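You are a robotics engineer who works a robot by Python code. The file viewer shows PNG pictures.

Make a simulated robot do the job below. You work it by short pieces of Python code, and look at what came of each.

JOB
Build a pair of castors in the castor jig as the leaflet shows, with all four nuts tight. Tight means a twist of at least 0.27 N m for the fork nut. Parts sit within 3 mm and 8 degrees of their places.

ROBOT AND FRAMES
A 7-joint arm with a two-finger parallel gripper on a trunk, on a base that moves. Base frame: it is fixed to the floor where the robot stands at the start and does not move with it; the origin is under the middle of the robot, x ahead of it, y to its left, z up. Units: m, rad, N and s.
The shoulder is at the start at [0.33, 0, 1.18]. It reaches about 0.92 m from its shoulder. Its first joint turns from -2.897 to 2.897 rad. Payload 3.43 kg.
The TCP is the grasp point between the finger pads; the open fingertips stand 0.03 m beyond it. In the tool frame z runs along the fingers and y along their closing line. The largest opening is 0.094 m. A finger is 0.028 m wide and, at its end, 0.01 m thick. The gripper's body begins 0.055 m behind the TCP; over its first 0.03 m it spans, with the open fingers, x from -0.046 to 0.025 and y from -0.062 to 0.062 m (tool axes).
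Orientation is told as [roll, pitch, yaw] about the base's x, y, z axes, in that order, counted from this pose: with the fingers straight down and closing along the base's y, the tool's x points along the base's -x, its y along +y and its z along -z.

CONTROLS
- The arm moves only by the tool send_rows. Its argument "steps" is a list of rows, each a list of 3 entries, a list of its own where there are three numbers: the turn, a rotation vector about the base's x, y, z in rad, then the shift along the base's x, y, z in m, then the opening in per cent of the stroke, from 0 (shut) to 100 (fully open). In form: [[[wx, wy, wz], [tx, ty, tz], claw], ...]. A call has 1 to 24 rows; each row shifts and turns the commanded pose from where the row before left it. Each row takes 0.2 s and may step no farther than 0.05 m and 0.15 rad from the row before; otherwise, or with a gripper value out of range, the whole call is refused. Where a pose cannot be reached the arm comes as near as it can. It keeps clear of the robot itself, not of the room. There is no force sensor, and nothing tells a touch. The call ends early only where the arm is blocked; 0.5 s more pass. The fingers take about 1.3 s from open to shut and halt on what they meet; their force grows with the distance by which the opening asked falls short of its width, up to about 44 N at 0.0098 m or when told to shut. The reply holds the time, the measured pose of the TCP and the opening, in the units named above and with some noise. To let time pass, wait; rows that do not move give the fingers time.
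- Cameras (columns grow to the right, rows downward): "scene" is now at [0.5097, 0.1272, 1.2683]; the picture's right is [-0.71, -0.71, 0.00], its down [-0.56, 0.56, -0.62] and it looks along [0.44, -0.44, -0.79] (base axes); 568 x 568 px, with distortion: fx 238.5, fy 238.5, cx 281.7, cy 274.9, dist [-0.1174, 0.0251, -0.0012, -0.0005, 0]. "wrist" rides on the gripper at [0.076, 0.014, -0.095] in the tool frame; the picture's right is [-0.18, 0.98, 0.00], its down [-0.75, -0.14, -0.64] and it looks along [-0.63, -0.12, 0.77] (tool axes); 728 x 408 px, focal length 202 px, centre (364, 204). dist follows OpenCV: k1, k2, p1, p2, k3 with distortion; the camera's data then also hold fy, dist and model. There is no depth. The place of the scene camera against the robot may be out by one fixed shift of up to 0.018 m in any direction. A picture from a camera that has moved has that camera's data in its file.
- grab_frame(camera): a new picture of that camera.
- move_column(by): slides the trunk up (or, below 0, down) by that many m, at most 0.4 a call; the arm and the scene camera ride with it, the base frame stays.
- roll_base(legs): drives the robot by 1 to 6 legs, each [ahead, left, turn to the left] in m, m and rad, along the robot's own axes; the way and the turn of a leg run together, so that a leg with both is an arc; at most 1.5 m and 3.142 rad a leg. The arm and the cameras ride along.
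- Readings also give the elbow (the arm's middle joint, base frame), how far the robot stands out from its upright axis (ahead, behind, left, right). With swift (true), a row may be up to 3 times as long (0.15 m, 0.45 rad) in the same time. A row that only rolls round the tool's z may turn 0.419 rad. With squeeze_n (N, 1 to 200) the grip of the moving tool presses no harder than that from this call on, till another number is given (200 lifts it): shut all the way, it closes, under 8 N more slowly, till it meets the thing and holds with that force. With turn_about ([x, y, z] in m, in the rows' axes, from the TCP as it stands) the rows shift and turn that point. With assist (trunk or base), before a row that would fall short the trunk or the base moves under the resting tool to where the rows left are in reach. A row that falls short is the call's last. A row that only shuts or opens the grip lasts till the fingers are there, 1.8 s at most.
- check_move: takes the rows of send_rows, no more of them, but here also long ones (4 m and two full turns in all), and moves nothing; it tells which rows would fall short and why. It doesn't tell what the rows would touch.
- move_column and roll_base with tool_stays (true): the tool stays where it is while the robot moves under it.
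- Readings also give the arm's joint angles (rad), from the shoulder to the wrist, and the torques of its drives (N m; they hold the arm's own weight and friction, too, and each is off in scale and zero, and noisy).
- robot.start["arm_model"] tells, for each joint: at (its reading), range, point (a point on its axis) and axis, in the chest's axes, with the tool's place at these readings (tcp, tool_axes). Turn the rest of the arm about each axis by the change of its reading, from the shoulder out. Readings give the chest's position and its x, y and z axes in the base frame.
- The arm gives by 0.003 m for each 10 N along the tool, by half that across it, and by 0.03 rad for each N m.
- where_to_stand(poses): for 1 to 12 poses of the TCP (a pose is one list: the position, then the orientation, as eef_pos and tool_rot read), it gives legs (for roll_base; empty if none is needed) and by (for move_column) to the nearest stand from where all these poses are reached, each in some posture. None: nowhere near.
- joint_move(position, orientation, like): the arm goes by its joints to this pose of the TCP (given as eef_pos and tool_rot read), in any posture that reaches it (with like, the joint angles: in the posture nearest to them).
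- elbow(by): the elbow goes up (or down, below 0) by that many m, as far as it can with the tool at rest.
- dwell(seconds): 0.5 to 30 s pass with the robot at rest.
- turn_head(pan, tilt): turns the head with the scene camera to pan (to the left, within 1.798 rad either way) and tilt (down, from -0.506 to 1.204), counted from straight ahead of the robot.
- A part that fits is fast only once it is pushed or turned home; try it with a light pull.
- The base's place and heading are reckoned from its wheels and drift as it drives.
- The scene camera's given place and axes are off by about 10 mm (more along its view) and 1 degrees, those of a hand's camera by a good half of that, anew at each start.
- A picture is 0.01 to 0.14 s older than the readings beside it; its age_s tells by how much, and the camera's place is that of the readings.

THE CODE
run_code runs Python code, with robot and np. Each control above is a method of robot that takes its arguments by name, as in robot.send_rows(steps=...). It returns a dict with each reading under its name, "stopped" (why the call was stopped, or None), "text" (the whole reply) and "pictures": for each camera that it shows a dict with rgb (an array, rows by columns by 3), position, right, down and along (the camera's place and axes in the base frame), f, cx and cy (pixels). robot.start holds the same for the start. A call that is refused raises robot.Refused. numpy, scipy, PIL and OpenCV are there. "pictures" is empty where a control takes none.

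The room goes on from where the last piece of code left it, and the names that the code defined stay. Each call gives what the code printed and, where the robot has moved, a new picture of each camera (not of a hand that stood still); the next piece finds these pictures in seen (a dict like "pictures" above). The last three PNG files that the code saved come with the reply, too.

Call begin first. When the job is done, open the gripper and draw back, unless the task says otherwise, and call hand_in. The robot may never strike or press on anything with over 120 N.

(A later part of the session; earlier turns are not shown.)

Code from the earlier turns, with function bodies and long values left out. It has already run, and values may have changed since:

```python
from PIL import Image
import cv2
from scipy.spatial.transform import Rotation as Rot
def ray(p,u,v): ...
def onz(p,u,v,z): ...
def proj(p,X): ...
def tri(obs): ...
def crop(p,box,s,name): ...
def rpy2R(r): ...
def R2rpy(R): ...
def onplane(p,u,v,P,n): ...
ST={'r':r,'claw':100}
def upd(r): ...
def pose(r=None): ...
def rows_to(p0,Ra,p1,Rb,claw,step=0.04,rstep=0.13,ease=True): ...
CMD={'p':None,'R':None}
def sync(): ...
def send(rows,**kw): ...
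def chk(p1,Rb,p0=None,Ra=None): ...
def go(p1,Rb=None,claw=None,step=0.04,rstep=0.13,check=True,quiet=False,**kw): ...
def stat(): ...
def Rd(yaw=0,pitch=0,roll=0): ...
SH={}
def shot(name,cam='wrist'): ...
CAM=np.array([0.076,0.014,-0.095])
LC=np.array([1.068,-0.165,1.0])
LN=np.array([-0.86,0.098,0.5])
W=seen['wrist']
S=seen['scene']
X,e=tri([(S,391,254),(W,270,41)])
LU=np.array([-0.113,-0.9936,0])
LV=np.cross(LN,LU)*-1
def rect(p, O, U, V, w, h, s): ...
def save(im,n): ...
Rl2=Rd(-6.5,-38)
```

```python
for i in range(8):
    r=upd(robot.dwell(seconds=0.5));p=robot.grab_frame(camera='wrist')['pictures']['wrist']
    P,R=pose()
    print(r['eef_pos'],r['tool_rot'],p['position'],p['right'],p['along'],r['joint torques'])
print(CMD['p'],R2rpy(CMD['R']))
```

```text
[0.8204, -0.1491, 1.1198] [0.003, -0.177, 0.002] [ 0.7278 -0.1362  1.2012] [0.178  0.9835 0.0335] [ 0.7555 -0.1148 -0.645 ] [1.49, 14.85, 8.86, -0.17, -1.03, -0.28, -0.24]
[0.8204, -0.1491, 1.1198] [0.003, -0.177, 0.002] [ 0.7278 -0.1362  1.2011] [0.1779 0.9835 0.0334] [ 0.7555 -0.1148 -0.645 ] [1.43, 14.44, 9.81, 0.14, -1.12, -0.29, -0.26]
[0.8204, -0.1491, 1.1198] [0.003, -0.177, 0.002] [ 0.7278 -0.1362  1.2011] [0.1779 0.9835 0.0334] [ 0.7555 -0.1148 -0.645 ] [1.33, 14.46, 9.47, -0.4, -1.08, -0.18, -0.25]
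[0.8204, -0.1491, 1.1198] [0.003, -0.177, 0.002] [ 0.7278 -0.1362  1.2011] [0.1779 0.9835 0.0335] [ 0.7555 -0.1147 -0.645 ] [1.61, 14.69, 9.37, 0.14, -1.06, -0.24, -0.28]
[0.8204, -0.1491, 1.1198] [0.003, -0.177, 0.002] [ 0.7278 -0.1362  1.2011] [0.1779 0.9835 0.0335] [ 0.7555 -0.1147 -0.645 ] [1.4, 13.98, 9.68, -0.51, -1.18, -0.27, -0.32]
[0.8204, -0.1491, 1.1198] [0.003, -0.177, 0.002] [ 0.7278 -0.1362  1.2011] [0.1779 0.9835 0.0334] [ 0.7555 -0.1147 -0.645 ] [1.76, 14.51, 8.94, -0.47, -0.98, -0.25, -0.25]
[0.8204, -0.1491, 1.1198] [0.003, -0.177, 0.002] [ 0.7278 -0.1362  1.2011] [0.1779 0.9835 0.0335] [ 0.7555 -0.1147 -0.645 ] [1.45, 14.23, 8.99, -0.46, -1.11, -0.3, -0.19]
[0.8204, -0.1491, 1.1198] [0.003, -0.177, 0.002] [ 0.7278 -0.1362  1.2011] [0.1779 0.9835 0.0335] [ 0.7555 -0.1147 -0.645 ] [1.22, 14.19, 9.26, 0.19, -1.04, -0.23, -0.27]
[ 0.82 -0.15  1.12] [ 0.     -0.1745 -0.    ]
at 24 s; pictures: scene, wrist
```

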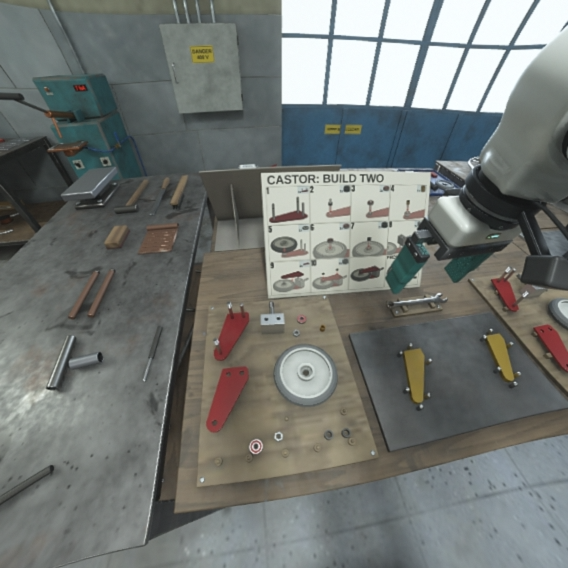

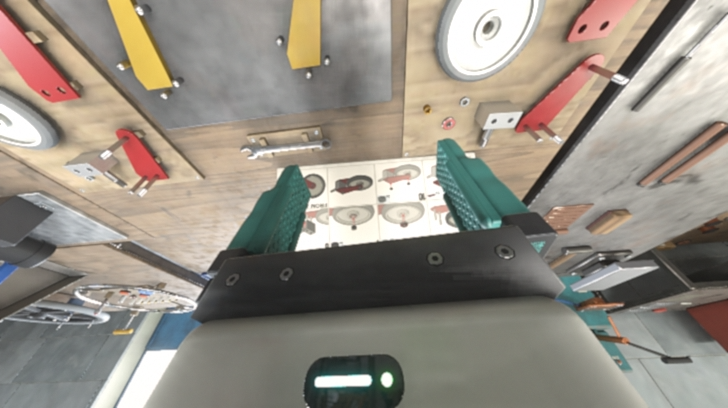

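```python
def settle(s=0.6): return upd(robot.dwell(seconds=s))
def view(name,p,R,**kw):
    go(p,R,quiet=True,**kw);settle(1.0);return shot(name)
V=[((0.80,0.06,1.04),(0,0,0)),((0.73,0.06,1.03),(0,0,0)),((0.90,0.06,1.03),(0,0,0)),((0.84,0.06,1.04),(0,20,0)),
   ((0.82,0.06,1.04),(45,0,0)),((0.82,0.10,1.04),(90,0,0)),((0.80,0.08,1.04),(135,0,0)),((0.78,0.04,1.04),(180,0,0)),((0.86,0.04,1.04),(180,0,0)),
   ((0.82,0.04,1.04),(90,15,0)),((0.82,0.04,1.04),(0,0,20)),((0.82,0.04,1.04),(0,0,-20)),((0.82,0.02,1.04),(-45,0,0)),((0.82,0.0,1.04),(-75,0,0))]
for i,(p,a) in enumerate(V):
    try:
        view('c%d'%i,p,Rd(*a));stat()
    except Exception as e: print(i,e)
def sheet(names,n,cols=2,box=None):
    ims=[SH[k]['rgb'] if box is None else SH[k]['rgb'][box[1]:box[3],box[0]:box[2]] for k in names if k in SH]
    while len(ims)%cols: ims.append(ims[0]*0)
    save(np.vstack([np.hstack(ims[i:i+cols]) for i in range(0,len(ims),cols)]),n)
sheet(['c%d'%i for i in range(14)],'a.png',box=(0,0,728,260))
```

```text
t 26.4 p [0.8005 0.0618 1.0411] err mm [0.5 1.8 1.1] rpy [-0.001, 0.002, 0.0] rerr [-0.001  0.002  0.   ] w 0.094 q [0.661, 1.51, -1.534, 2.365, 1.555, -1.639, 1.703]
1 not in reach: would fall short: row 1 (row 1: joint 4 at its end (1 is at the shoulder); short by 0.005 m and 0.0 rad; another posture of the arm reaches the last pose; with assist the robot looks for a place from which the rows are in reach)
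t 28.5 p [0.903  0.0608 1.0321] err mm [3.  0.8 2.1] rpy [-0.001, 0.002, 0.0] rerr [-0.001  0.002  0.   ] w 0.094 q [0.578, 1.492, -1.536, 2.018, 1.515, -1.635, 1.438]
t 31.2 p [0.8417 0.0602 1.039 ] err mm [ 1.7  0.2 -1. ] rpy [0.002, 0.351, 0.003] rerr [0.002 0.002 0.002] w 0.094 q [0.569, 1.545, -1.491, 1.976, 1.923, -1.705, 1.44]
t 34.3 p [0.8184 0.061  1.0403] err mm [-1.6  1.   0.3] rpy [0.002, 0.001, 0.789] rerr [0.001 0.002 0.004] w 0.094 q [0.646, 1.504, -1.511, 2.306, 1.562, -1.66, 0.867]
t 37.1 p [0.819  0.0989 1.0395] err mm [-1.  -1.1 -0.5] rpy [0.002, 0.003, 1.568] rerr [-0.003  0.002 -0.003] w 0.094 q [0.536, 1.506, -1.513, 2.248, 1.56, -1.66, 0.143]
t 39.9 p [0.799  0.0799 1.0402] err mm [-1.  -0.1  0.2] rpy [-0.002, -0.002, 2.356] rerr [ 0.003 -0.    -0.   ] w 0.094 q [0.607, 1.494, -1.518, 2.346, 1.552, -1.658, -0.62]
t 42.7 p [0.7797 0.0396 1.0388] err mm [-0.3 -0.4 -1.2] rpy [-0.004, -0.001, -3.137] rerr [0.004 0.001 0.005] w 0.094 q [0.733, 1.522, -1.503, 2.454, 1.592, -1.648, -1.424]
t 44.7 p [0.8599 0.0385 1.0398] err mm [-0.1 -1.5 -0.2] rpy [-0.002, 0.001, -3.138] rerr [ 0.002 -0.001  0.004] w 0.094 q [0.677, 1.55, -1.492, 2.19, 1.599, -1.642, -1.632]
t 48.7 p [0.8184 0.0394 1.04  ] err mm [-1.6 -0.6  0. ] rpy [0.002, 0.259, 1.574] rerr [0.003 0.002 0.003] w 0.094 q [0.56, 1.723, -1.602, 2.262, 1.702, -1.707, 0.12]
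t 52.8 p [0.818  0.0402 1.0409] err mm [-2.   0.2  0.9] rpy [0.353, 0.006, 0.001] rerr [0.004 0.006 0.001] w 0.094 q [0.899, 1.585, -1.506, 2.375, 1.665, -1.255, 1.473]
t 55.5 p [0.8183 0.0395 1.0399] err mm [-1.7 -0.5 -0.1] rpy [-0.346, 0.002, -0.004] rerr [ 0.003  0.002 -0.004] w 0.094 q [0.501, 1.857, -1.686, 2.234, 1.777, -1.651, 1.695]
t 58.4 p [0.819  0.0199 1.0397] err mm [-1.  -0.1 -0.3] rpy [0.002, 0.006, -0.781] rerr [0.006 0.003 0.004] w 0.094 q [0.766, 1.812, -1.602, 2.34, 1.73, -1.377, 2.337]
t 60.7 p [ 0.8186 -0.0013  1.0407] err mm [-1.4 -1.3  0.7] rpy [-0.003, 0.005, -1.309] rerr [0.004 0.004 0.   ] w 0.094 q [0.819, 1.841, -1.621, 2.356, 1.735, -1.34, 2.82]
at 61 s; pictures: scene, wrist, a.png
```

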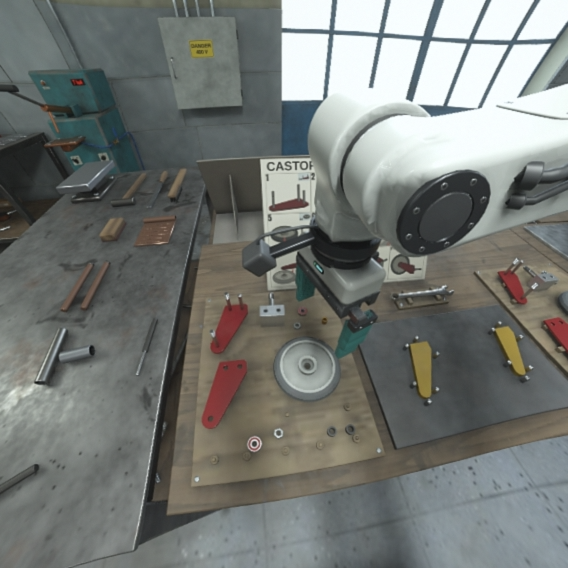

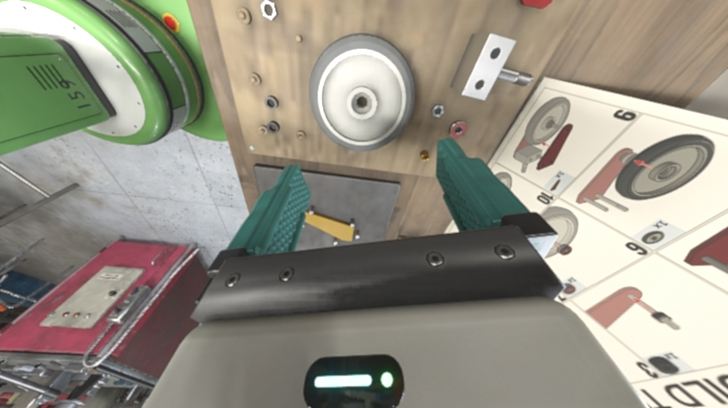

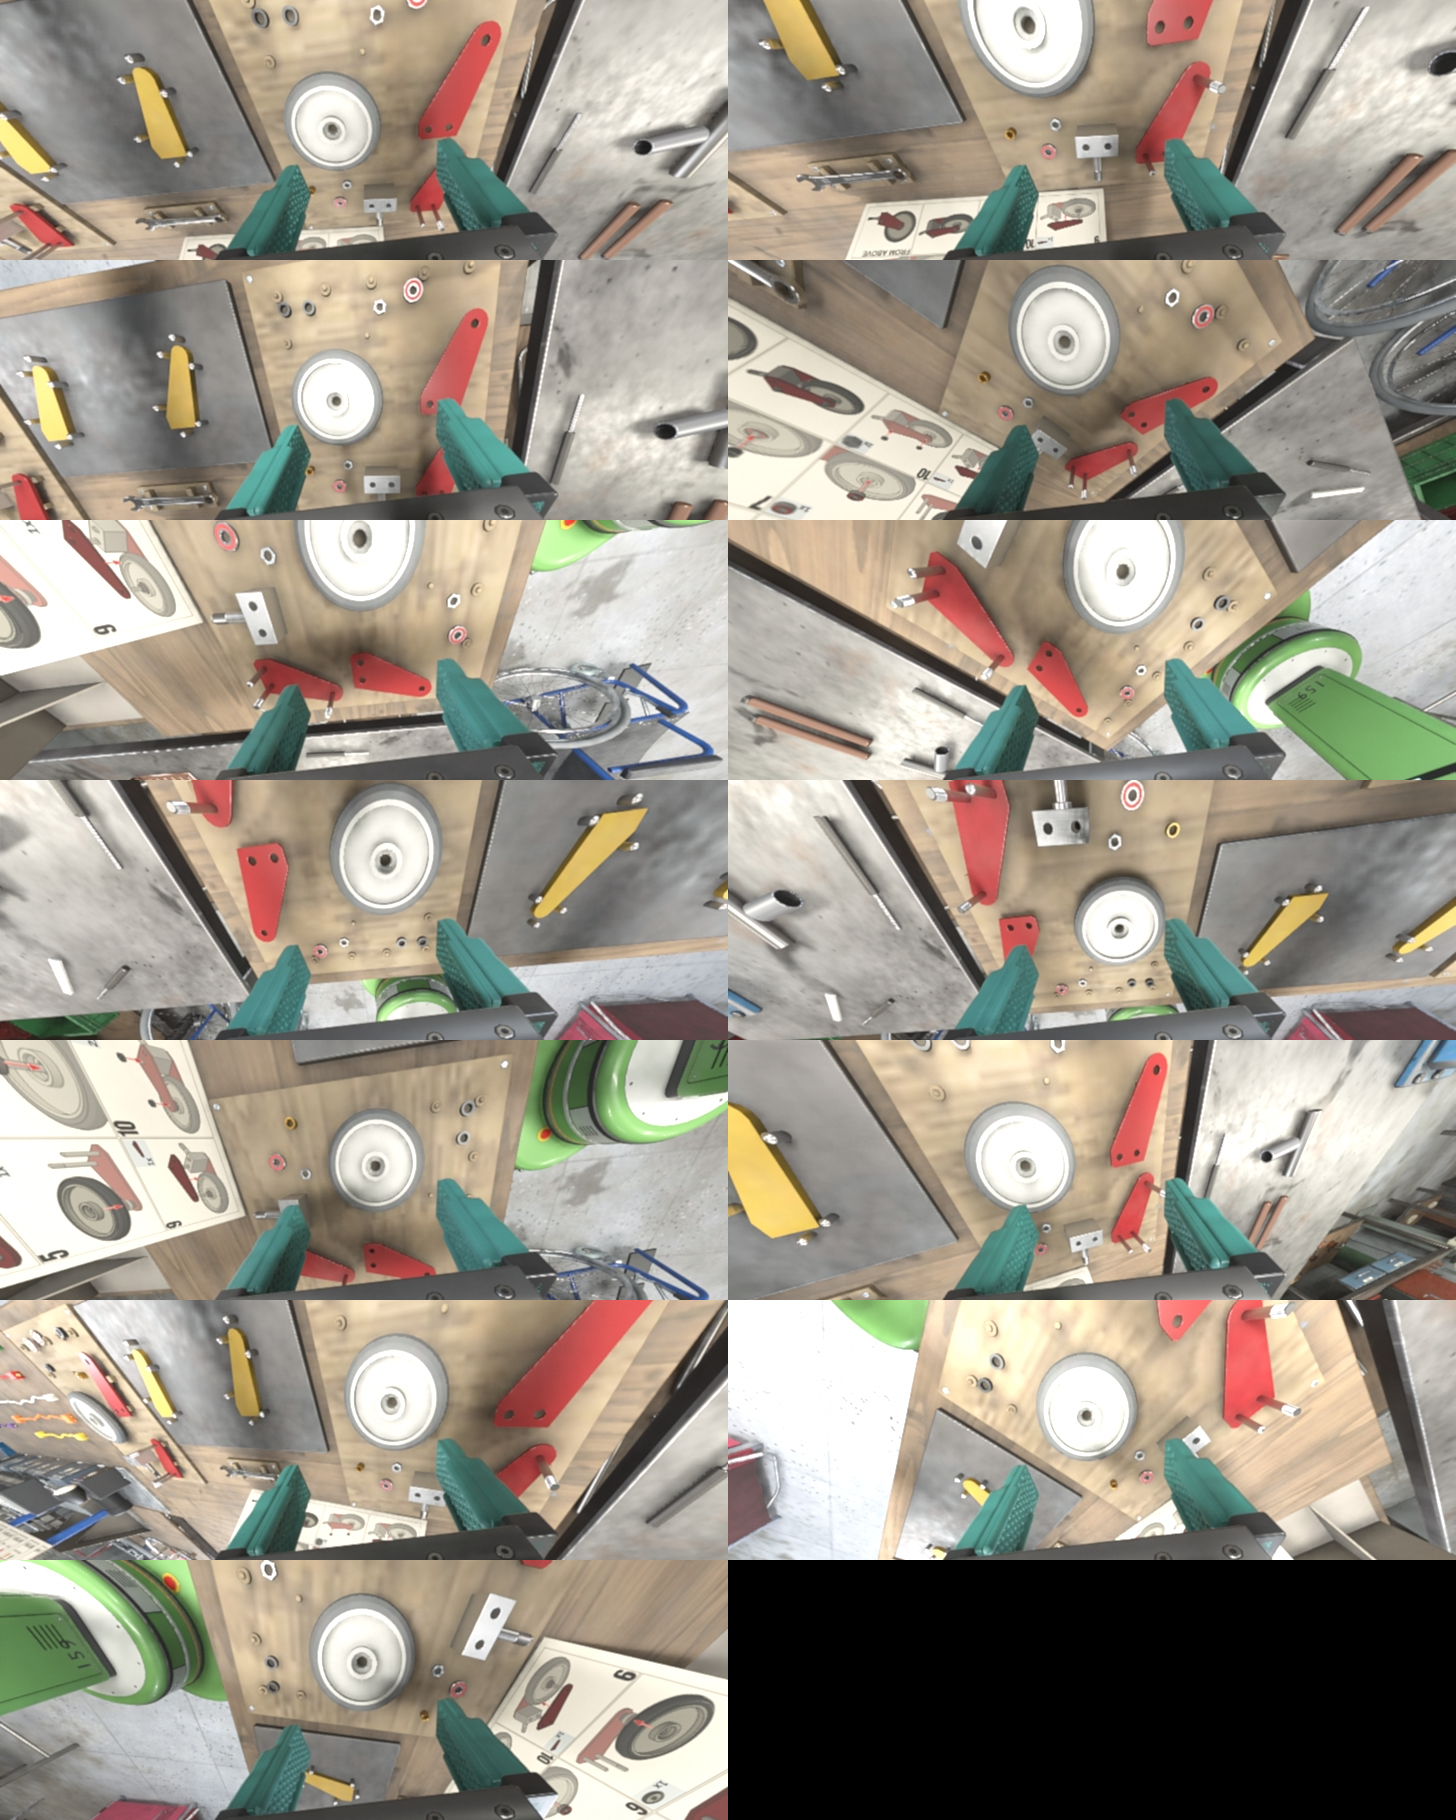

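```python
from scipy.optimize import least_squares
names=[k for k in SH if k.startswith('c')]
def camM(p): return np.stack([p['right'],p['down'],p['along']],1)
def ortho(M):
    u,s,vt=np.linalg.svd(M);return u@vt
# nominal mount
Ms=[SH[k]['R'].T@camM(SH[k]) for k in names];ts=[SH[k]['R'].T@(SH[k]['position']-SH[k]['tcp']) for k in names]
M0=ortho(np.mean(Ms,0));t0=np.mean(ts,0);print(M0,t0,np.std(ts,0))
def toolpose(p):
    R=ortho(camM(p))@M0.T; return np.array(p['position'])-R@t0,R
CAL=np.zeros(8)
def cal(p,c=None):
    c=CAL if c is None else c
    P,R=toolpose(p);M=R@M0@Rot.from_rotvec(c[3:6]).as_matrix()
    q=dict(rgb=p['rgb'],position=P+R@(t0+c[:3]),right=M[:,0],down=M[:,1],along=M[:,2],f=p['f']*(1+c[6]),cx=p['cx']-0.5,cy=p['cy']-0.5,tcp=P,R=R)
    return q
gmask=np.full((408,728),255,np.uint8)
cv2.fillPoly(gmask,[np.array([(150,408),(185,310),(205,260),(283,160),(305,160),(316,195),(308,245),(450,226),(430,180),(432,133),(455,133),(530,200),(565,230),(570,290),(660,408)])],0)
def top(p,c,w,h,s,mask=False):
    # plan view: up = +x, left = +y
    if mask:
        p=dict(p);p['rgb']=gmask
    return rect(p,c,[0,-1,0],[-1,0,0],w,h,s)
def topxy(c,w,h,s,u,v): return np.array([c[0]-(v/s-h/2),c[1]-(u/s-w/2),c[2]])
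C=np.array([0.83,0.02,0.885]);w_,h_,s_=0.5,0.5,1400
sift=cv2.SIFT_create(contrastThreshold=0.012)
def feats(k,C,w_,h_,s_):
    q=cal(SH[k]);im=cv2.cvtColor(top(q,C,w_,h_,s_),cv2.COLOR_RGB2GRAY);m=cv2.erode((top(q,C,w_,h_,s_,True)>250).astype(np.uint8)*255,np.ones((15,15)))
    kp,de=sift.detectAndCompute(im,m)
    for a in kp: a.angle=0
    kp,de=sift.compute(im,kp)
    xy=np.array([topxy(C,w_,h_,s_,*a.pt) for a in kp]);return xy,proj(q,xy),de
F={k:feats(k,C,w_,h_,s_) for k in names}
print({k:len(F[k][0]) for k in names})
sheetim=[top(cal(SH[k]),C,0.5,0.5,1400) for k in ['c0','c3','c7','c9']]
save(np.vstack([np.hstack(sheetim[:2]),np.hstack(sheetim[2:])]),'a.png')
```

```text
[[-0.184  -0.7537 -0.631 ]
 [ 0.9829 -0.1408 -0.1184]
 [ 0.0003 -0.642   0.7667]] [ 0.0767  0.014  -0.0966] [0.0007 0.0007 0.0009]
{'c0': 670, 'c2': 671, 'c3': 728, 'c4': 930, 'c5': 844, 'c6': 968, 'c7': 779, 'c8': 719, 'c9': 869, 'c10': 765, 'c11': 658, 'c12': 809, 'c13': 869}
at 61 s; pictures: a.png
```

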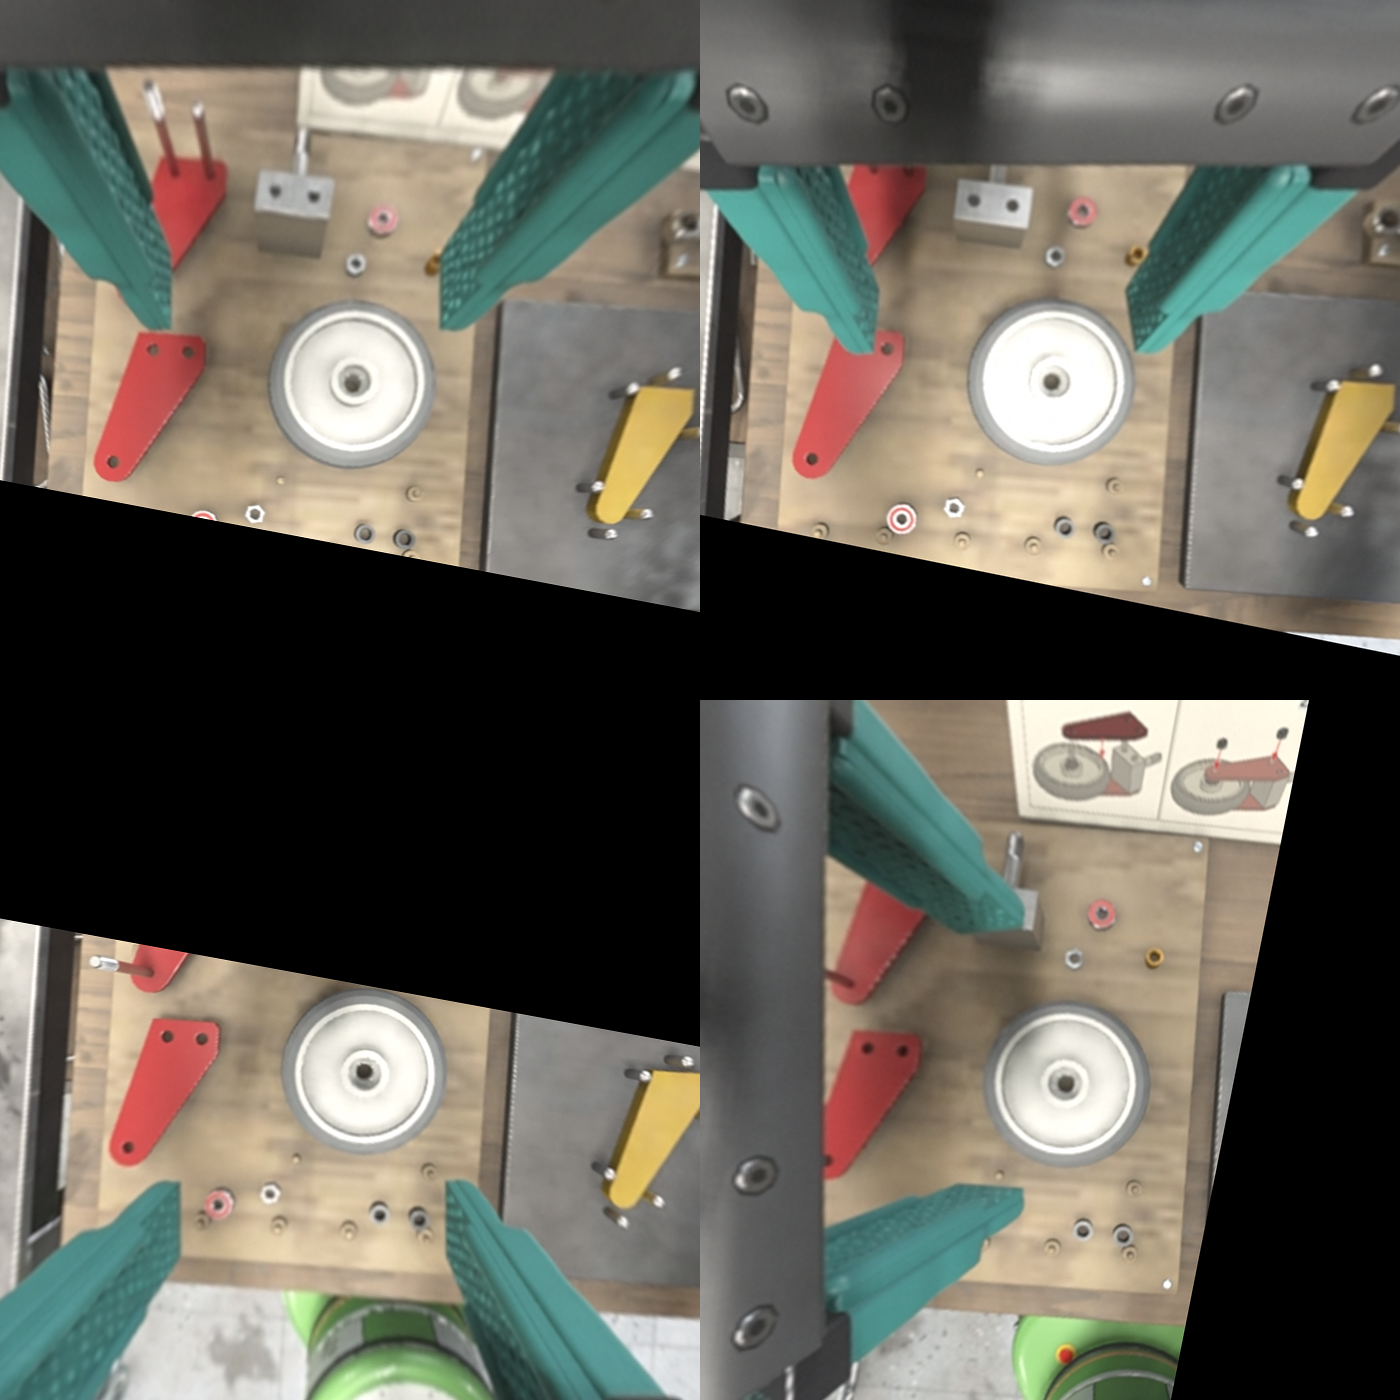

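```python
for k,t in zip(names,ts): print(k,np.round((SH[k]['R']@(t-CAM))*1e3,1),np.round((t-CAM)*1e3,1),np.round(Rot.from_matrix(SH[k]['R'].T@camM(SH[k])@M0.T).as_rotvec()*1e3,1),np.round((SH[k]['tcp']-SH[k]['cp'])*1e3,1))
def matches(names,F,rad=0.02):
    out=[]
    for i,a in enumerate(names):
        for b in names[i+1:]:
            xa,ua,da=F[a];xb,ub,db=F[b]
            D=np.sqrt(np.maximum((da**2).sum(1)[:,None]+(db**2).sum(1)[None]-2*da@db.T,0))
            G=np.linalg.norm(xa[:,None]-xb[None],axis=2);D[G>rad]=1e4
            j=D.argmin(1);s=np.sort(D,1)
            ok=(s[:,0]<220)&(s[:,0]<0.75*s[:,1])&(D.argmin(0)[j]==np.arange(len(j)))
            if ok.sum()>4:
                u=np.unique(np.round(np.hstack([ua[ok],ub[j[ok]]]),3),axis=0);out.append((a,b,u[:,:2],u[:,2:]))
    return out
MT=matches(names,F);print(sum(len(m[2]) for m in MT))
def rays(q,uv):
    d=((uv[:,0]-q['cx'])/q['f'])[:,None]*q['right']+((uv[:,1]-q['cy'])/q['f'])[:,None]*q['down']+q['along']
    return d/np.linalg.norm(d,axis=1)[:,None]
def epi(Q,MT):
    res=[]
    for a,b,ua,ub in MT:
        da=rays(Q[a],ua);db=rays(Q[b],ub);n=np.cross(da,db);nn=np.linalg.norm(n,axis=1)
        res.append((n@(Q[b]['position']-Q[a]['position']))/np.maximum(nn,0.03))
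    return np.concatenate(res)*1e3
tp_cam=toolpose
def tp_read(p): return p['tcp'],p['R']
for f in (tp_cam,tp_read):
    toolpose=f
    s=least_squares(lambda c:np.r_[epi({k:cal(SH[k],np.r_[c,0]) for k in names},MT),c[6]*100],np.zeros(7),loss='cauchy',f_scale=0.4,x_scale=0.01)
    print(s.x,np.median(abs(s.fun)),s.cost)
toolpose=tp_cam
```

```text
c0 [ 0.  -1.9  2.5] [-0.  -1.9 -2.5] [-0.3 -0.6  1.2] [0.5 1.8 1.1]
c2 [-1.1 -0.6  0.3] [ 1.1 -0.6 -0.3] [-1.4  1.1  2. ] [3.  0.8 2.1]
c3 [-1.1 -0.3  3. ] [ 2.  -0.3 -2.5] [ 1.4 -3.3 -1.3] [ 1.7  0.2 -1. ]
c4 [-0.9 -0.9  2. ] [ 1.3  0.  -2. ] [ 1.7  2.1 -1.7] [-1.6  1.   0.3]
c5 [-0.6 -0.   1.8] [ 0.   0.6 -1.8] [-1.3  0.2 -2.7] [-1.  -1.1 -0.5]
c6 [-0.  -0.7  3. ] [ 0.5  0.5 -3. ] [-0.3 -0.9 -0.7] [-1.  -0.1  0.2]
c7 [ 0.  -0.7  1.6] [ 0.   0.7 -1.6] [-0.2  0.8  0.5] [-0.3 -0.4 -1.2]
c8 [ 0.2 -1.   1.7] [ 0.2  1.  -1.7] [ 1.1 -1.5 -1.1] [-0.1 -1.5 -0.2]
c9 [-0.3 -1.4  2.4] [ 2.   0.4 -1.9] [-0.1 -0.6  2.1] [-1.6 -0.6  0. ]
c10 [ 0.2 -0.1  1.1] [-0.2  0.3 -1. ] [-0.8 -0.2  1.3] [-2.   0.2  0.9]
c11 [-0.8  0.2  1.1] [ 0.8 -0.2 -1.1] [ 0.3 -0.2 -0.2] [-1.7 -0.5 -0.1]
c12 [-1.1  0.8  2.2] [ 1.3 -0.2 -2.2] [0.5 3.3 1.7] [-1.  -0.1 -0.3]
c13 [-0.8  0.3 -0.4] [ 0.4 -0.7  0.4] [-0.5 -0.1 -1.2] [-1.4 -1.3  0.7]
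3167
[-0.0038 -0.0034 -0.0006  0.0012 -0.0032 -0.0013 -0.0025] 0.9825158858177968 535.5515780876055
[-0.0019 -0.0017 -0.0022 -0.0003 -0.0059 -0.0047  0.0014] 0.9445055098877211 536.1962695055998
at 61 s; pictures: none, as the robot has not moved
```

```python
def tp_cmd(p): return p['cp'],p['cR']
def mk(p,P,R,c,d=None):
    if d is not None: P=P+d[:3];R=Rot.from_rotvec(d[3:]).as_matrix()@R
    M=R@M0@Rot.from_rotvec(c[3:6]).as_matrix()
    return dict(rgb=p['rgb'],position=P+R@(t0+c[:3]),right=M[:,0],down=M[:,1],along=M[:,2],f=p['f']*(1+c[6]),cx=p['cx']-0.5,cy=p['cy']-0.5,tcp=P,R=R)
for f in (tp_cam,tp_read,tp_cmd):
    base={k:f(SH[k]) for k in names}
    s=least_squares(lambda c:np.r_[epi({k:mk(SH[k],*base[k],c) for k in names},MT),c[6]*100],np.zeros(7),loss='cauchy',f_scale=0.4,x_scale=0.01)
    print(f.__name__,s.x,np.median(abs(s.fun)),s.cost)
    def fun(x):
        D=x[7:].reshape(-1,6)
        e=epi({k:mk(SH[k],*base[k],x[:7],D[i]) for i,k in enumerate(names)},MT)
        e=np.sign(e)*np.sqrt(np.log1p((e/0.3)**2))
        return np.r_[e,x[6]*300,(D/np.array([.001]*3+[.003]*3)).ravel()]
    s=least_squares(fun,np.r_[s.x,np.zeros(6*len(names))],x_scale=0.01,max_nfev=40)
    D=s.x[7:].reshape(-1,6)
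    e=epi({k:mk(SH[k],*base[k],s.x[:7],D[i]) for i,k in enumerate(names)},MT)
    print(s.x[:7],np.median(abs(e)),s.cost,D.std(0)*1e3);print(np.round(D*1e3,1))
```

```text
toolpose [-0.0038 -0.0034 -0.0006  0.0012 -0.0032 -0.0013 -0.0025] 0.9825158858177968 535.5515780876055
[-0.0106 -0.0051  0.0118 -0.0016 -0.0008 -0.005   0.0001] 0.40766936782807195 2772.1825130022116 [4.0289 2.6318 0.9761 1.1642 1.7086 1.3091]
[[  4.8  -1.7  -1.    0.2   0.    1.2]
 [-10.   -1.4   2.2  -1.4  -0.1   1. ]
 [ -1.6  -2.2  -1.   -1.3   2.   -1.6]
 [  2.7   0.5   0.2   1.2  -0.4  -1.3]
 [  0.2  -4.5   0.3  -1.5  -0.5  -1.8]
 [  0.2  -3.7  -1.7  -1.2  -2.1  -1.4]
 [  2.1   0.4   0.8   0.   -1.4  -0.7]
 [ -7.2   1.    0.2   0.3   4.2  -1.1]
 [ -0.    4.2  -0.8   1.9   1.4   1.4]
 [  2.1   1.6   0.1  -0.   -2.1   1.6]
 [  3.2   0.2   0.8   0.9   1.    0.9]
 [  2.6   0.9  -0.5  -0.4  -1.3   1.8]
 [  0.9   4.9   0.5   2.    0.1  -0.6]]
tp_read [-0.0019 -0.0017 -0.0022 -0.0003 -0.0059 -0.0047  0.0014] 0.9445055098877211 536.1962695055998
[-0.0107 -0.0049  0.013  -0.0015 -0.0014 -0.0044 -0.0002] 0.40969175424880055 2777.504998599567 [4.1158 2.6001 0.5909 1.2734 1.8009 0.6772]
[[  5.5  -3.2  -0.2   0.1  -0.8   0. ]
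 [-10.2  -1.6   0.7  -0.3   0.5  -0.9]
 [ -1.3  -2.1   0.3  -2.   -0.7  -0.2]
 [  2.3   0.3   0.3  -1.7  -0.4   0.4]
 [ -0.3  -3.5   0.4  -1.9   0.5   0.7]
 [  0.1  -3.5  -0.4  -1.   -1.4  -0.8]
 [  2.1   0.2   0.7  -0.7  -2.2  -1.2]
 [ -7.2   0.5   0.3   0.8   4.9  -0.2]
 [  0.2   3.6  -0.2   1.8   0.9  -0.8]
 [  3.    1.8  -0.6   0.7  -2.7   0.2]
 [  3.2   0.7   0.3   0.4   0.9   1.3]
 [  1.8   1.8  -0.2   1.1   0.9   0.2]
 [  0.7   5.   -1.6   1.8  -0.6   0.5]]
tp_cmd [-0.0043 -0.0017 -0.0019  0.0058 -0.0025 -0.0107  0.0065] 1.277033514706995 617.7036615648042
[-0.0126 -0.0047  0.0142  0.0003 -0.0007 -0.0071 -0.0004] 0.39560630419949033 2737.330477464855 [4.0383 2.8233 0.9644 2.5859 1.8989 2.0706]
[[ 7.2 -2.1  0.6 -2.3 -2.2 -0.8]
 [-8.6 -1.4  2.9 -2.5 -1.1 -1.7]
 [ 0.1 -2.5 -0.8 -2.5 -2.1  1. ]
 [ 1.8  1.   0.4 -1.4 -0.5  3. ]
 [-0.3 -5.4 -0.4 -5.3  1.9 -3. ]
 [ 0.3 -3.5 -0.4 -0.1 -1.1 -2. ]
 [ 2.9  0.9 -0.7  0.3 -1.4  2. ]
 [-7.9  0.2 -0.  -0.2  5.   2.1]
 [-0.3  3.6 -0.4  3.4  1.5  0.6]
 [ 1.8  2.4 -0.   3.   0.6 -0.3]
 [ 2.4 -0.2  0.4  1.8 -0.8 -2.9]
 [ 1.1  2.2 -0.6  3.5  0.7  3.5]
 [-0.6  4.9 -0.9  1.7  1.  -0.6]]
at 61 s; pictures: none, as the robot has not moved
```

```python
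def epi(Q,MT):
    res=[]
    for a,b,ua,ub in MT:
        da=rays(Q[a],ua);db=rays(Q[b],ub);t=Q[b]['position']-Q[a]['position']
        na=np.cross(t,da);nb=np.cross(t,db)
        res.append((na*db).sum(1)/np.sqrt((na**2).sum(1)+(nb**2).sum(1)))
    return np.concatenate(res)*202*1.3
def freefit(names,MT,f,c0=None,show=True,sp=.001,sr=.003):
    base={k:f(SH[k]) for k in names}
    s=least_squares(lambda c:np.r_[epi({k:mk(SH[k],*base[k],c) for k in names},MT),c[6]*100],np.zeros(7),loss='cauchy',f_scale=0.4,x_scale=0.01)
    print(f.__name__,s.x,np.median(abs(s.fun)),s.cost)
    def fun(x):
        D=x[7:].reshape(-1,6)
        e=epi({k:mk(SH[k],*base[k],x[:7],D[i]) for i,k in enumerate(names)},MT)
        e=np.sign(e)*np.sqrt(np.log1p((e/0.3)**2))
        return np.r_[e,x[6]*300,(D/np.array([sp]*3+[sr]*3)).ravel()]
    s=least_squares(fun,np.r_[s.x,np.zeros(6*len(names))],x_scale=0.01,max_nfev=60)
    D=s.x[7:].reshape(-1,6)
    Q={k:mk(SH[k],*base[k],s.x[:7],D[i]) for i,k in enumerate(names)}
    e=epi(Q,MT)
    print(s.x[:7],np.median(abs(e)),s.cost,D.std(0)*1e3)
    if show: print(np.round(D*1e3,1))
    return s.x[:7],Q
for f in (tp_cam,tp_cmd,tp_read): c,Q=freefit(names,MT,f)
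Z=[]
for a,b,ua,ub in MT:
    for i in range(len(ua)):
        X,e=tri([(Q[a],*ua[i]),(Q[b],*ub[i])])
        if e[0]<0.0003: Z.append(X)
Z=np.array(Z);print(np.histogram(Z[:,2],bins=np.arange(0.84,0.93,0.002)))
```

```text
toolpose [-0.0029 -0.0031 -0.0012  0.0002 -0.0036 -0.0016  0.0002] 0.5700526100936948 365.2936193271
[-0.0023 -0.0033 -0.0012 -0.001  -0.0007 -0.0053  0.0017] 0.27021843227625925 2036.5938485709319 [0.5569 0.5639 0.6913 0.9484 1.116  1.3581]
[[-0.8  0.1 -0.8  0.6  0.7  0.9]
 [-0.6  0.5  0.9 -0.9 -1.5  1.2]
 [-0.3 -0.3  0.1 -1.3  1.5 -1.4]
 [ 0.9  0.4  0.2  1.9 -0.  -1.4]
 [ 0.5  0.4  0.1 -0.3 -0.2 -1.7]
 [-0.5 -0.9 -1.7 -0.5 -1.9 -1.5]
 [-0.5 -0.5  0.7 -0.2  0.3 -0. ]
 [ 0.6 -0.1  0.4  0.3 -0.1 -1.8]
 [ 0.3  0.7 -0.1  1.7  1.5  1.5]
 [-0.7 -0.1 -0.  -0.5 -0.5  1.6]
 [ 0.5 -0.2  0.8  0.6  2.   0.7]
 [ 0.5 -1.  -0.6 -1.3 -1.   1.9]
 [-0.   0.9  0.2  0.4  0.1 -0.7]]
tp_cmd [-0.0038 -0.0015 -0.0025  0.0056 -0.0031 -0.0106  0.008 ] 0.7443205307388032 431.87045810058737
[-0.0042 -0.0029  0.0009  0.001  -0.0001 -0.0079  0.0013] 0.2714468883664394 2045.1634628172555 [0.8662 0.597  0.7102 2.0003 1.5931 2.0667]
[[ 1.5 -0.2  0.8 -1.8 -1.7 -0.9]
 [ 0.9  0.6  1.5 -1.9 -2.7 -1.3]
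 [ 1.4 -0.6  0.2 -2.5 -2.5  1.1]
 [ 0.   0.8  0.5 -0.5 -0.1  2.8]
 [ 0.  -0.4 -0.6 -3.8  2.2 -2.9]
 [-0.4 -0.6 -0.5  0.6 -0.9 -2.2]
 [ 0.3 -0.  -0.8 -0.   0.3  2.6]
 [ 0.1 -0.9  0.2 -0.4  0.6  1.4]
 [ 0.   0.2  0.2  2.9  1.6  0.7]
 [-1.1  0.7 -0.1  2.4  2.4 -0.2]
 [-0.3 -0.7  0.3  1.6  0.1 -2.9]
 [-1.   0.3 -0.7  2.6  1.1  3.5]
 [-1.5  0.8 -1.2  0.2  1.2 -0.6]]
tp_read [-0.0012 -0.0018 -0.0029 -0.0005 -0.0055 -0.0042  0.0043] 0.5458022951209799 360.1526620580062
[-0.0025 -0.0031 -0.0001 -0.0009 -0.0013 -0.0046  0.0013] 0.2720511453906127 2036.3706667177798 [0.4505 0.6982 0.7585 0.7857 0.9375 0.5983]
[[-0.1 -1.3 -0.1  0.4 -0.3 -0.1]
 [-0.8  0.3 -0.6  0.2 -1.  -0.6]
 [ 0.  -0.3  1.4 -1.8 -0.8 -0.1]
 [ 0.6  0.1  0.4 -0.9 -0.1  0.3]
 [ 0.   1.4  0.2 -0.5  0.7  0.8]
 [-0.6 -0.7 -0.4 -0.4 -1.2 -0.8]
 [-0.5 -0.6  0.6 -0.9 -0.4 -0.5]
 [ 0.6 -0.6  0.5  0.7  0.6 -0.9]
 [ 0.5  0.2  0.5  1.4  1.  -0.7]
 [ 0.3  0.2 -0.7  0.1 -1.1  0.2]
 [ 0.5  0.3  0.3  0.2  1.9  1.1]
 [-0.4 -0.  -0.3  0.2  1.1  0.3]
 [-0.2  1.  -1.8  0.3 -0.5  0.4]]
(array([ 13,  18,  34,  61,  66,  42,  46,  76, 151, 281, 128,  84,  75,  53,  29,  27,  43,  38,  47,  40,  44,  27,  26,  21,  17,  11,  13,  15,
        14,  16,  14,   3,   2,   2,   0,   1,   1,   4,   3,   3,   1,   0,   0,   1,   1]), array([0.84 , 0.842, 0.844, 0.846, 0.848, 0.85 , 0.852, 0.854, 0.856, 0.858, 0.86 , 0.862, 0.864, 0.866, 0.868, 0.87 , 0.872, 0.874, 0.876, 0.878,
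       0.88 , 0.882, 0.884, 0.886, 0.888, 0.89 , 0.892, 0.894, 0.896, 0.898, 0.9  , 0.902, 0.904, 0.906, 0.908, 0.91 , 0.912, 0.914, 0.916, 0.918,
       0.92 , 0.922, 0.924, 0.926, 0.928, 0.93 ]))
at 61 s; pictures: none, as the robot has not moved
```

```python
CAL=np.array([-0.0024,-0.0032,-0.0006,-0.001,-0.001,-0.005,0.001,0])
go([0.80,0.02,1.0],Rd(0));settle(1)
def rd(tag=''):
    p=robot.grab_frame(camera='wrist')['pictures']['wrist'];r=ST['r']
    P,R=tp_cam(p)
    print(tag,'read',np.round((pose()[0]-CMD['p'])*1e3,1),r['tool_rot'],'cam',np.round((P-CMD['p'])*1e3,1),np.round(R2rpy(R),4),r['joint angles'])
    return p
pics=[rd()]
for d in [(0,0,0),(0,0,0),(0.0002,0,0),(0.0002,0,0),(0.0005,0,0),(0.0005,0,0),(0.001,0,0),(0.001,0,0),(-0.001,0,0),(-0.001,0,0),(0,0.001,0),(0,0.001,0),(0,-0.001,0),(0,-0.001,0),(0,0,-0.001),(0,0,-0.001),(0,0,0.001),(0,0,0.001)]:
    send([[[0,0,0],list(d),100]]);settle(0.6);p=rd(str(d));p['cp']=CMD['p'].copy();p['tcp'],p['R']=pose();pics.append(p)
```

```text
t 63.3 p [0.7982 0.02   1.0001] err mm [-1.8  0.   0.1] rpy [-0.001, 0.005, 0.01] rerr [-0.001  0.005  0.01 ] w 0.094 q [0.763, 1.744, -1.695, 2.41, 1.6, -1.361, 1.625]
 read [-1.8 -0.1  0.2] [-0.002, 0.006, 0.002] cam [-1.7  0.1 -1.4] [-0.0019  0.0035  0.0047] [0.764, 1.744, -1.695, 2.41, 1.6, -1.361, 1.628]
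(0, 0, 0) read [-1.8  0.   0.2] [-0.002, 0.006, 0.002] cam [-1.8  0.1 -1.4] [-0.0019  0.0036  0.0047] [0.764, 1.744, -1.695, 2.41, 1.6, -1.361, 1.628]
(0, 0, 0) read [-1.8  0.   0.2] [-0.002, 0.006, 0.002] cam [-1.8  0.1 -1.4] [-0.0019  0.0036  0.0047] [0.764, 1.744, -1.695, 2.41, 1.6, -1.361, 1.628]
(0.0002, 0, 0) read [-2.   0.   0.2] [-0.002, 0.006, 0.002] cam [-2.   0.1 -1.4] [-0.0019  0.0036  0.0047] [0.764, 1.744, -1.695, 2.41, 1.6, -1.361, 1.628]
(0.0002, 0, 0) read [-2.2  0.   0.2] [-0.002, 0.006, 0.002] cam [-2.2  0.1 -1.4] [-0.0019  0.0036  0.0047] [0.764, 1.744, -1.695, 2.41, 1.6, -1.361, 1.628]
(0.0005, 0, 0) read [-2.1 -0.8  1.4] [-0.002, 0.006, 0.002] cam [-1.1  0.4  0.9] [0.0009 0.0043 0.0028] [0.764, 1.745, -1.691, 2.409, 1.604, -1.361, 1.627]
(0.0005, 0, 0) read [-2.6 -0.8  1.3] [-0.002, 0.006, 0.002] cam [-1.7  0.4  0.9] [0.001  0.0043 0.0029] [0.764, 1.745, -1.691, 2.409, 1.604, -1.361, 1.627]
(0.001, 0, 0) read [-1.1 -0.5 -0.1] [-0.002, 0.006, 0.002] cam [-1.4 -1.5 -0.1] [-0.0017  0.0033  0.0041] [0.763, 1.744, -1.693, 2.405, 1.602, -1.361, 1.623]
(0.001, 0, 0) read [-2.3  0.5 -0.6] [-0.002, 0.006, 0.002] cam [-0.   0.6 -0.6] [-0.0002  0.0043  0.0034] [0.763, 1.744, -1.693, 2.4, 1.604, -1.363, 1.618]
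(-0.001, 0, 0) read [-1.5 -1.2  0.1] [0.0, 0.006, 0.002] cam [-1.6  0.5 -1.2] [-0.0008  0.0058  0.0064] [0.763, 1.742, -1.693, 2.402, 1.602, -1.363, 1.621]
(-0.001, 0, 0) read [-0.5  0.1 -1.1] [-0.002, 0.006, 0.002] cam [-1.8 -0.5  0.2] [-0.002   0.0041  0.0038] [0.763, 1.744, -1.691, 2.403, 1.604, -1.363, 1.623]
(0, 0.001, 0) read [-2.2 -0.2  2.3] [-0.002, 0.006, 0.002] cam [-2.1 -0.2  0.8] [-0.0002  0.0046  0.0046] [0.761, 1.744, -1.689, 2.405, 1.606, -1.363, 1.627]
(0, 0.001, 0) read [-1.4 -0.2  0.6] [0.0, 0.006, 0.002] cam [-1.8 -0.4  0.9] [-0.0001  0.0045  0.0046] [0.757, 1.742, -1.691, 2.403, 1.604, -1.365, 1.628]
(0, -0.001, 0) read [-1.2  0.6 -1. ] [0.0, 0.006, 0.002] cam [-0.7 -0.3 -0.3] [-0.0019  0.0037  0.0031] [0.759, 1.742, -1.691, 2.403, 1.602, -1.363, 1.627]
(0, -0.001, 0) read [-0.6  0.7 -0.3] [-0.002, 0.006, 0.002] cam [-1.9  0.2  0.8] [-0.0001  0.005   0.0049] [0.763, 1.744, -1.689, 2.405, 1.604, -1.365, 1.623]
(0, 0, -0.001) read [-1.8 -0.6  1.8] [0.0, 0.006, 0.002] cam [-1.   0.1 -0.1] [-0.0017  0.0041  0.004 ] [0.763, 1.74, -1.693, 2.403, 1.6, -1.363, 1.623]
(0, 0, -0.001) read [-2.5  0.   0. ] [0.0, 0.006, 0.002] cam [ 0.6 -0.4  0. ] [0.0004 0.0029 0.0044] [0.763, 1.738, -1.698, 2.403, 1.595, -1.363, 1.623]
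(0, 0, 0.001) read [-0.7 -0.1  0.4] [-0.002, 0.006, 0.002] cam [-0.4 -0.6  0.4] [-0.002   0.0042  0.0035] [0.763, 1.74, -1.693, 2.403, 1.6, -1.365, 1.621]
(0, 0, 0.001) read [-2.1 -0.4  0.1] [-0.002, 0.006, 0.002] cam [-1.  -1.9  1.1] [-0.0023  0.0048  0.0048] [0.766, 1.742, -1.689, 2.407, 1.604, -1.365, 1.621]
at 83 s; pictures: scene, wrist
```

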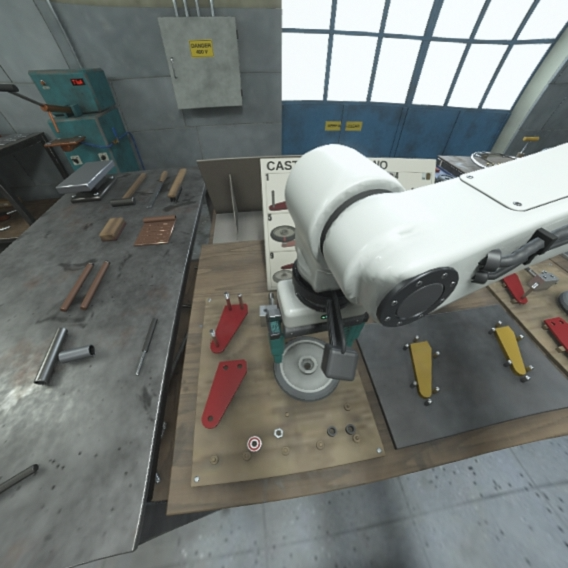

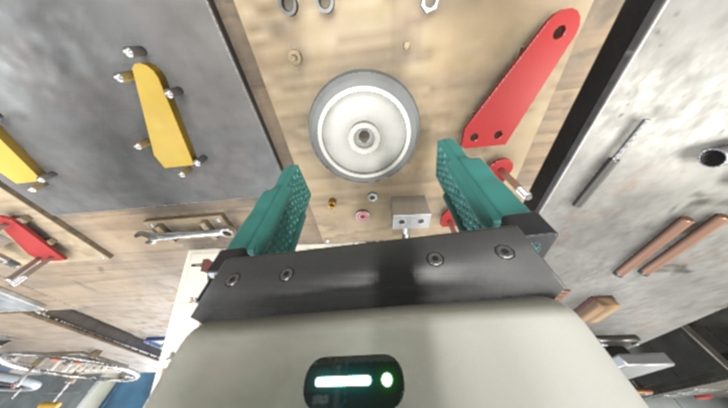

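```python
def gray(p): return cv2.cvtColor(p['rgb'],cv2.COLOR_RGB2GRAY)
def hp(g):
    g=g.astype(np.float32);m=cv2.GaussianBlur(g,(0,0),6);g=cv2.GaussianBlur(g,(0,0),0.7)
    return np.clip(128+200*(g-m)/(m+20),0,255).astype(np.uint8)
p0=pics[1];q0=mk(p0,*tp_read(p0),CAL)
m=cv2.erode(gmask,np.ones((15,15)));m[:,520:]=0;m[240:]=0
pts=cv2.goodFeaturesToTrack(hp(gray(p0)),400,0.005,6,mask=m)[:,0]
X=np.array([onz(q0,*u,0.862) for u in pts])
for p in pics[1:]:
    p2,st,er=cv2.calcOpticalFlowPyrLK(hp(gray(p0)),hp(gray(p)),pts,None,winSize=(15,15),maxLevel=2)
    s=least_squares(lambda d:(proj(mk(p,*tp_read(p0),CAL,d),X)-p2).ravel(),np.zeros(6),loss='cauchy',f_scale=0.15,x_scale=0.001)
    print('cmd',np.round((p['cp']-p0['cp'])*1e3,1),'true',np.round(s.x*1e3,2),'diff',np.round((s.x[:3]-p['cp']+p0['cp'])*1e3,2),np.median(abs(s.fun)).round(2))
```

```text
cmd [0. 0. 0.] true [ 0.  0.  0. -0.  0. -0.] diff [0. 0. 0.] 0.0
cmd [0. 0. 0.] true [-0.03 -0.02 -0.01 -0.   -0.14  0.03] diff [-0.03 -0.02 -0.01] 0.02
cmd [0.2 0.  0. ] true [ 0.01 -0.   -0.   -0.01 -0.02 -0.  ] diff [-0.19 -0.   -0.  ] 0.02
cmd [0.4 0.  0. ] true [ 0.01 -0.   -0.    0.01 -0.   -0.02] diff [-0.39 -0.   -0.  ] 0.02
cmd [0.9 0.  0. ] true [ 0.69 -0.08  0.98  0.05 -0.13  0.02] diff [-0.21 -0.08  0.98] 0.09
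cmd [1.4 0.  0. ] true [ 0.64 -0.05  0.94  0.09 -0.13  0.1 ] diff [-0.76 -0.05  0.94] 0.09
cmd [2.4 0.  0. ] true [ 1.89 -0.28  0.55  0.2   0.05 -0.05] diff [-0.51 -0.28  0.55] 0.11
cmd [3.4 0.  0. ] true [ 3.45 -0.59  0.49  0.39 -0.93  0.14] diff [ 0.05 -0.59  0.49] 0.16
cmd [2.4 0.  0. ] true [ 2.74 -0.34  0.04  0.22 -0.21  0.08] diff [ 0.34 -0.34  0.04] 0.12
cmd [1.4 0.  0. ] true [ 1.92 -0.14  0.76  0.23 -0.06  0.13] diff [ 0.52 -0.14  0.76] 0.11
cmd [1.4 1.  0. ] true [ 1.38  1.    1.34  0.21 -0.06 -0.17] diff [-0.02 -0.    1.34] 0.11
cmd [1.4 2.  0. ] true [ 1.75  2.    0.98  0.39 -0.35 -0.09] diff [0.35 0.   0.98] 0.13
cmd [1.4 1.  0. ] true [ 1.68  1.02  0.57  0.26 -0.28  0.02] diff [0.28 0.02 0.57] 0.1
cmd [1.4 0.  0. ] true [1.76 0.09 1.26 0.07 0.34 0.16] diff [0.36 0.09 1.26] 0.11
cmd [ 1.4  0.  -1. ] true [ 1.84  0.03 -0.16  0.27 -0.65  0.02] diff [0.44 0.03 0.84] 0.12
cmd [ 1.4  0.  -2. ] true [ 2.2  -0.35 -1.72  0.07 -0.01  0.06] diff [ 0.8  -0.35  0.28] 0.12
cmd [ 1.4  0.  -1. ] true [ 2.38 -0.4   0.09  0.3  -0.39 -0.05] diff [ 0.98 -0.4   1.09] 0.11
cmd [1.4 0.  0. ] true [ 1.58 -1.04  1.36  0.01  0.35  0.14] diff [ 0.18 -1.04  1.36] 0.11
at 83 s; pictures: none, as the robot has not moved
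```

```python
def tp_avg(p):
    P1,R1=tp_cam(p);P2,R2=tp_read(p)
    return (P1+P2)/2,ortho(R1+R2)
CAL=np.r_[c,0]
def sweep(qs,xy,r,zs,s=2500):
    out=[]
    for z in zs:
        ims=[]
        for q in qs:
            if (top(q,[*xy,z],2*r,2*r,s/3,True)>250).all():
                g=top(q,[*xy,z],2*r,2*r,s).astype(float);g-=g.mean((0,1));ims.append(g.ravel()/np.linalg.norm(g))
        if len(ims)<2: out.append(0);continue
        A=np.array(ims);G=A@A.T;out.append((G.sum()-len(A))/(len(A)*(len(A)-1)))
    return np.array(out)
qs=[Q[k] for k in names]
zs=np.arange(0.845,0.95,0.001)
for n,xy,r in [('wheel',(0.81,0.012),0.02),('wheelrim',(0.81,0.06),0.012),('plate2',(0.75,0.18),0.01),('plate2b',(0.83,0.14),0.015),('block',(0.925,0.055),0.018),('brg',(0.71,0.115),0.01),('tray',(0.74,0.0),0.012),('jig',(0.76,-0.185),0.015)]:
    s=sweep(qs,xy,r,zs);print(n,zs[s.argmax()].round(4),s.max().round(2))
crop(SH['c6'],(130,0,330,200),4,'a.png');crop(SH['c5'],(190,60,390,220),4,'b.png');crop(SH['c11'],(440,0,640,160),4,'c.png')
```

```text
wheel 0.881 0.84
wheelrim 0.883 0.95
plate2 0.866 0.95
plate2b 0.874 0.85
block 0.899 0.87
brg 0.864 0.79
tray 0.872 0.85
jig 0.87 0.98
at 83 s; pictures: a.png, b.png, c.png
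```

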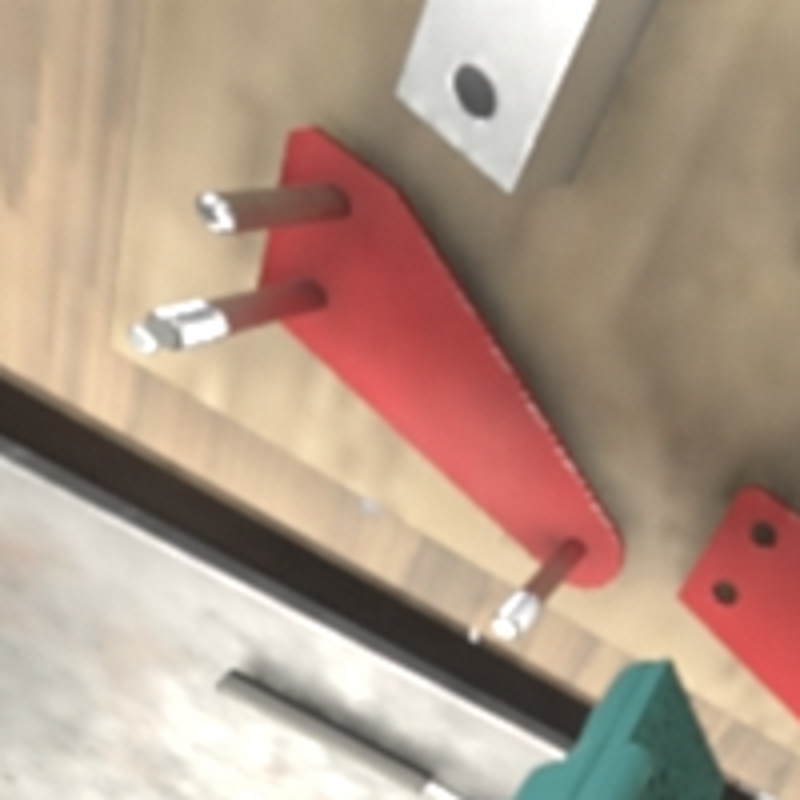

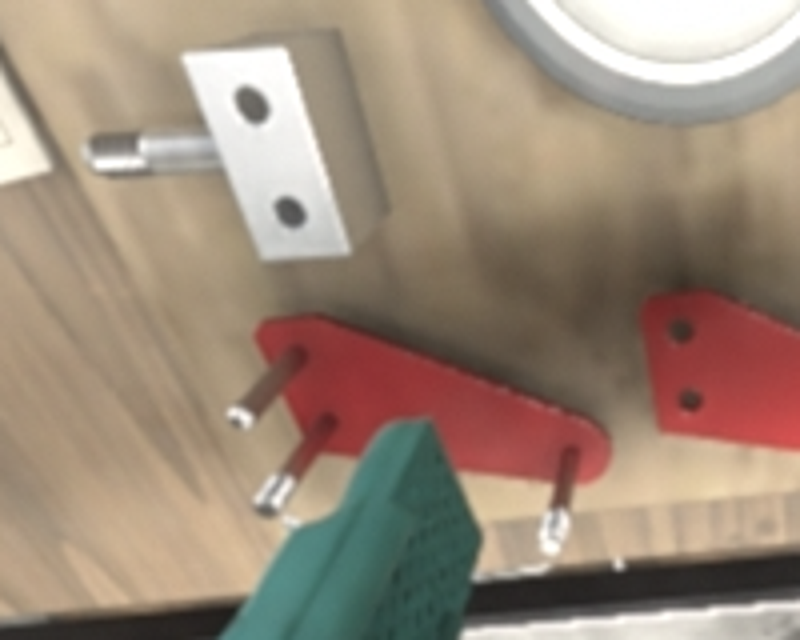

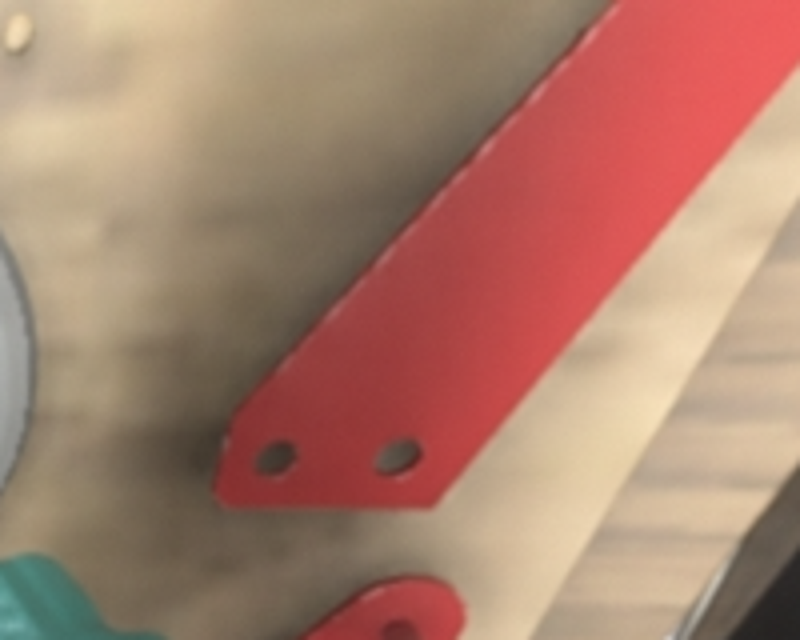

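```python
def cp(box,s,u,v): return (box[0]+(u+0.5)/s-0.5,box[1]+(v+0.5)/s-0.5)
A=(130,0);B=(190,60)
for n,a,b in [('pin tip',(210,210),(240,415)),('pin foot',(338,200),(296,357)),('fork tip',(143,338),(266,505)),('fork foot',(315,295),(328,422)),('axle tip',(505,625),(552,542)),('axle foot',(574,550),(570,455)),('blk hole',(475,90),(290,212)),('blkcorner',(510,192),(351,255))]:
    print(n,tri([(Q['c6'],*cp(A,4,*a)),(Q['c5'],*cp(B,4,*b))]))
```

```text
pin tip (array([0.9693, 0.1206, 0.9137]), [0.0006, 0.0006])
pin foot (array([0.9615, 0.1161, 0.8818]), [0.0008, 0.0008])
fork tip (array([0.9715, 0.1486, 0.9256]), [0.0027, 0.0027])
fork foot (array([0.964 , 0.1424, 0.8795]), [0.0003, 0.0003])
axle tip (array([0.8845, 0.1764, 0.9262]), [0.0003, 0.0003])
axle foot (array([0.8828, 0.1714, 0.8802]), [0.0001, 0.0001])
blk hole (array([0.9315, 0.0706, 0.8998]), [0.0001, 0.0001])
blkcorner (array([0.9204, 0.0846, 0.899 ]), [0.0003, 0.0003])
at 83 s; pictures: none, as the robot has not moved
```

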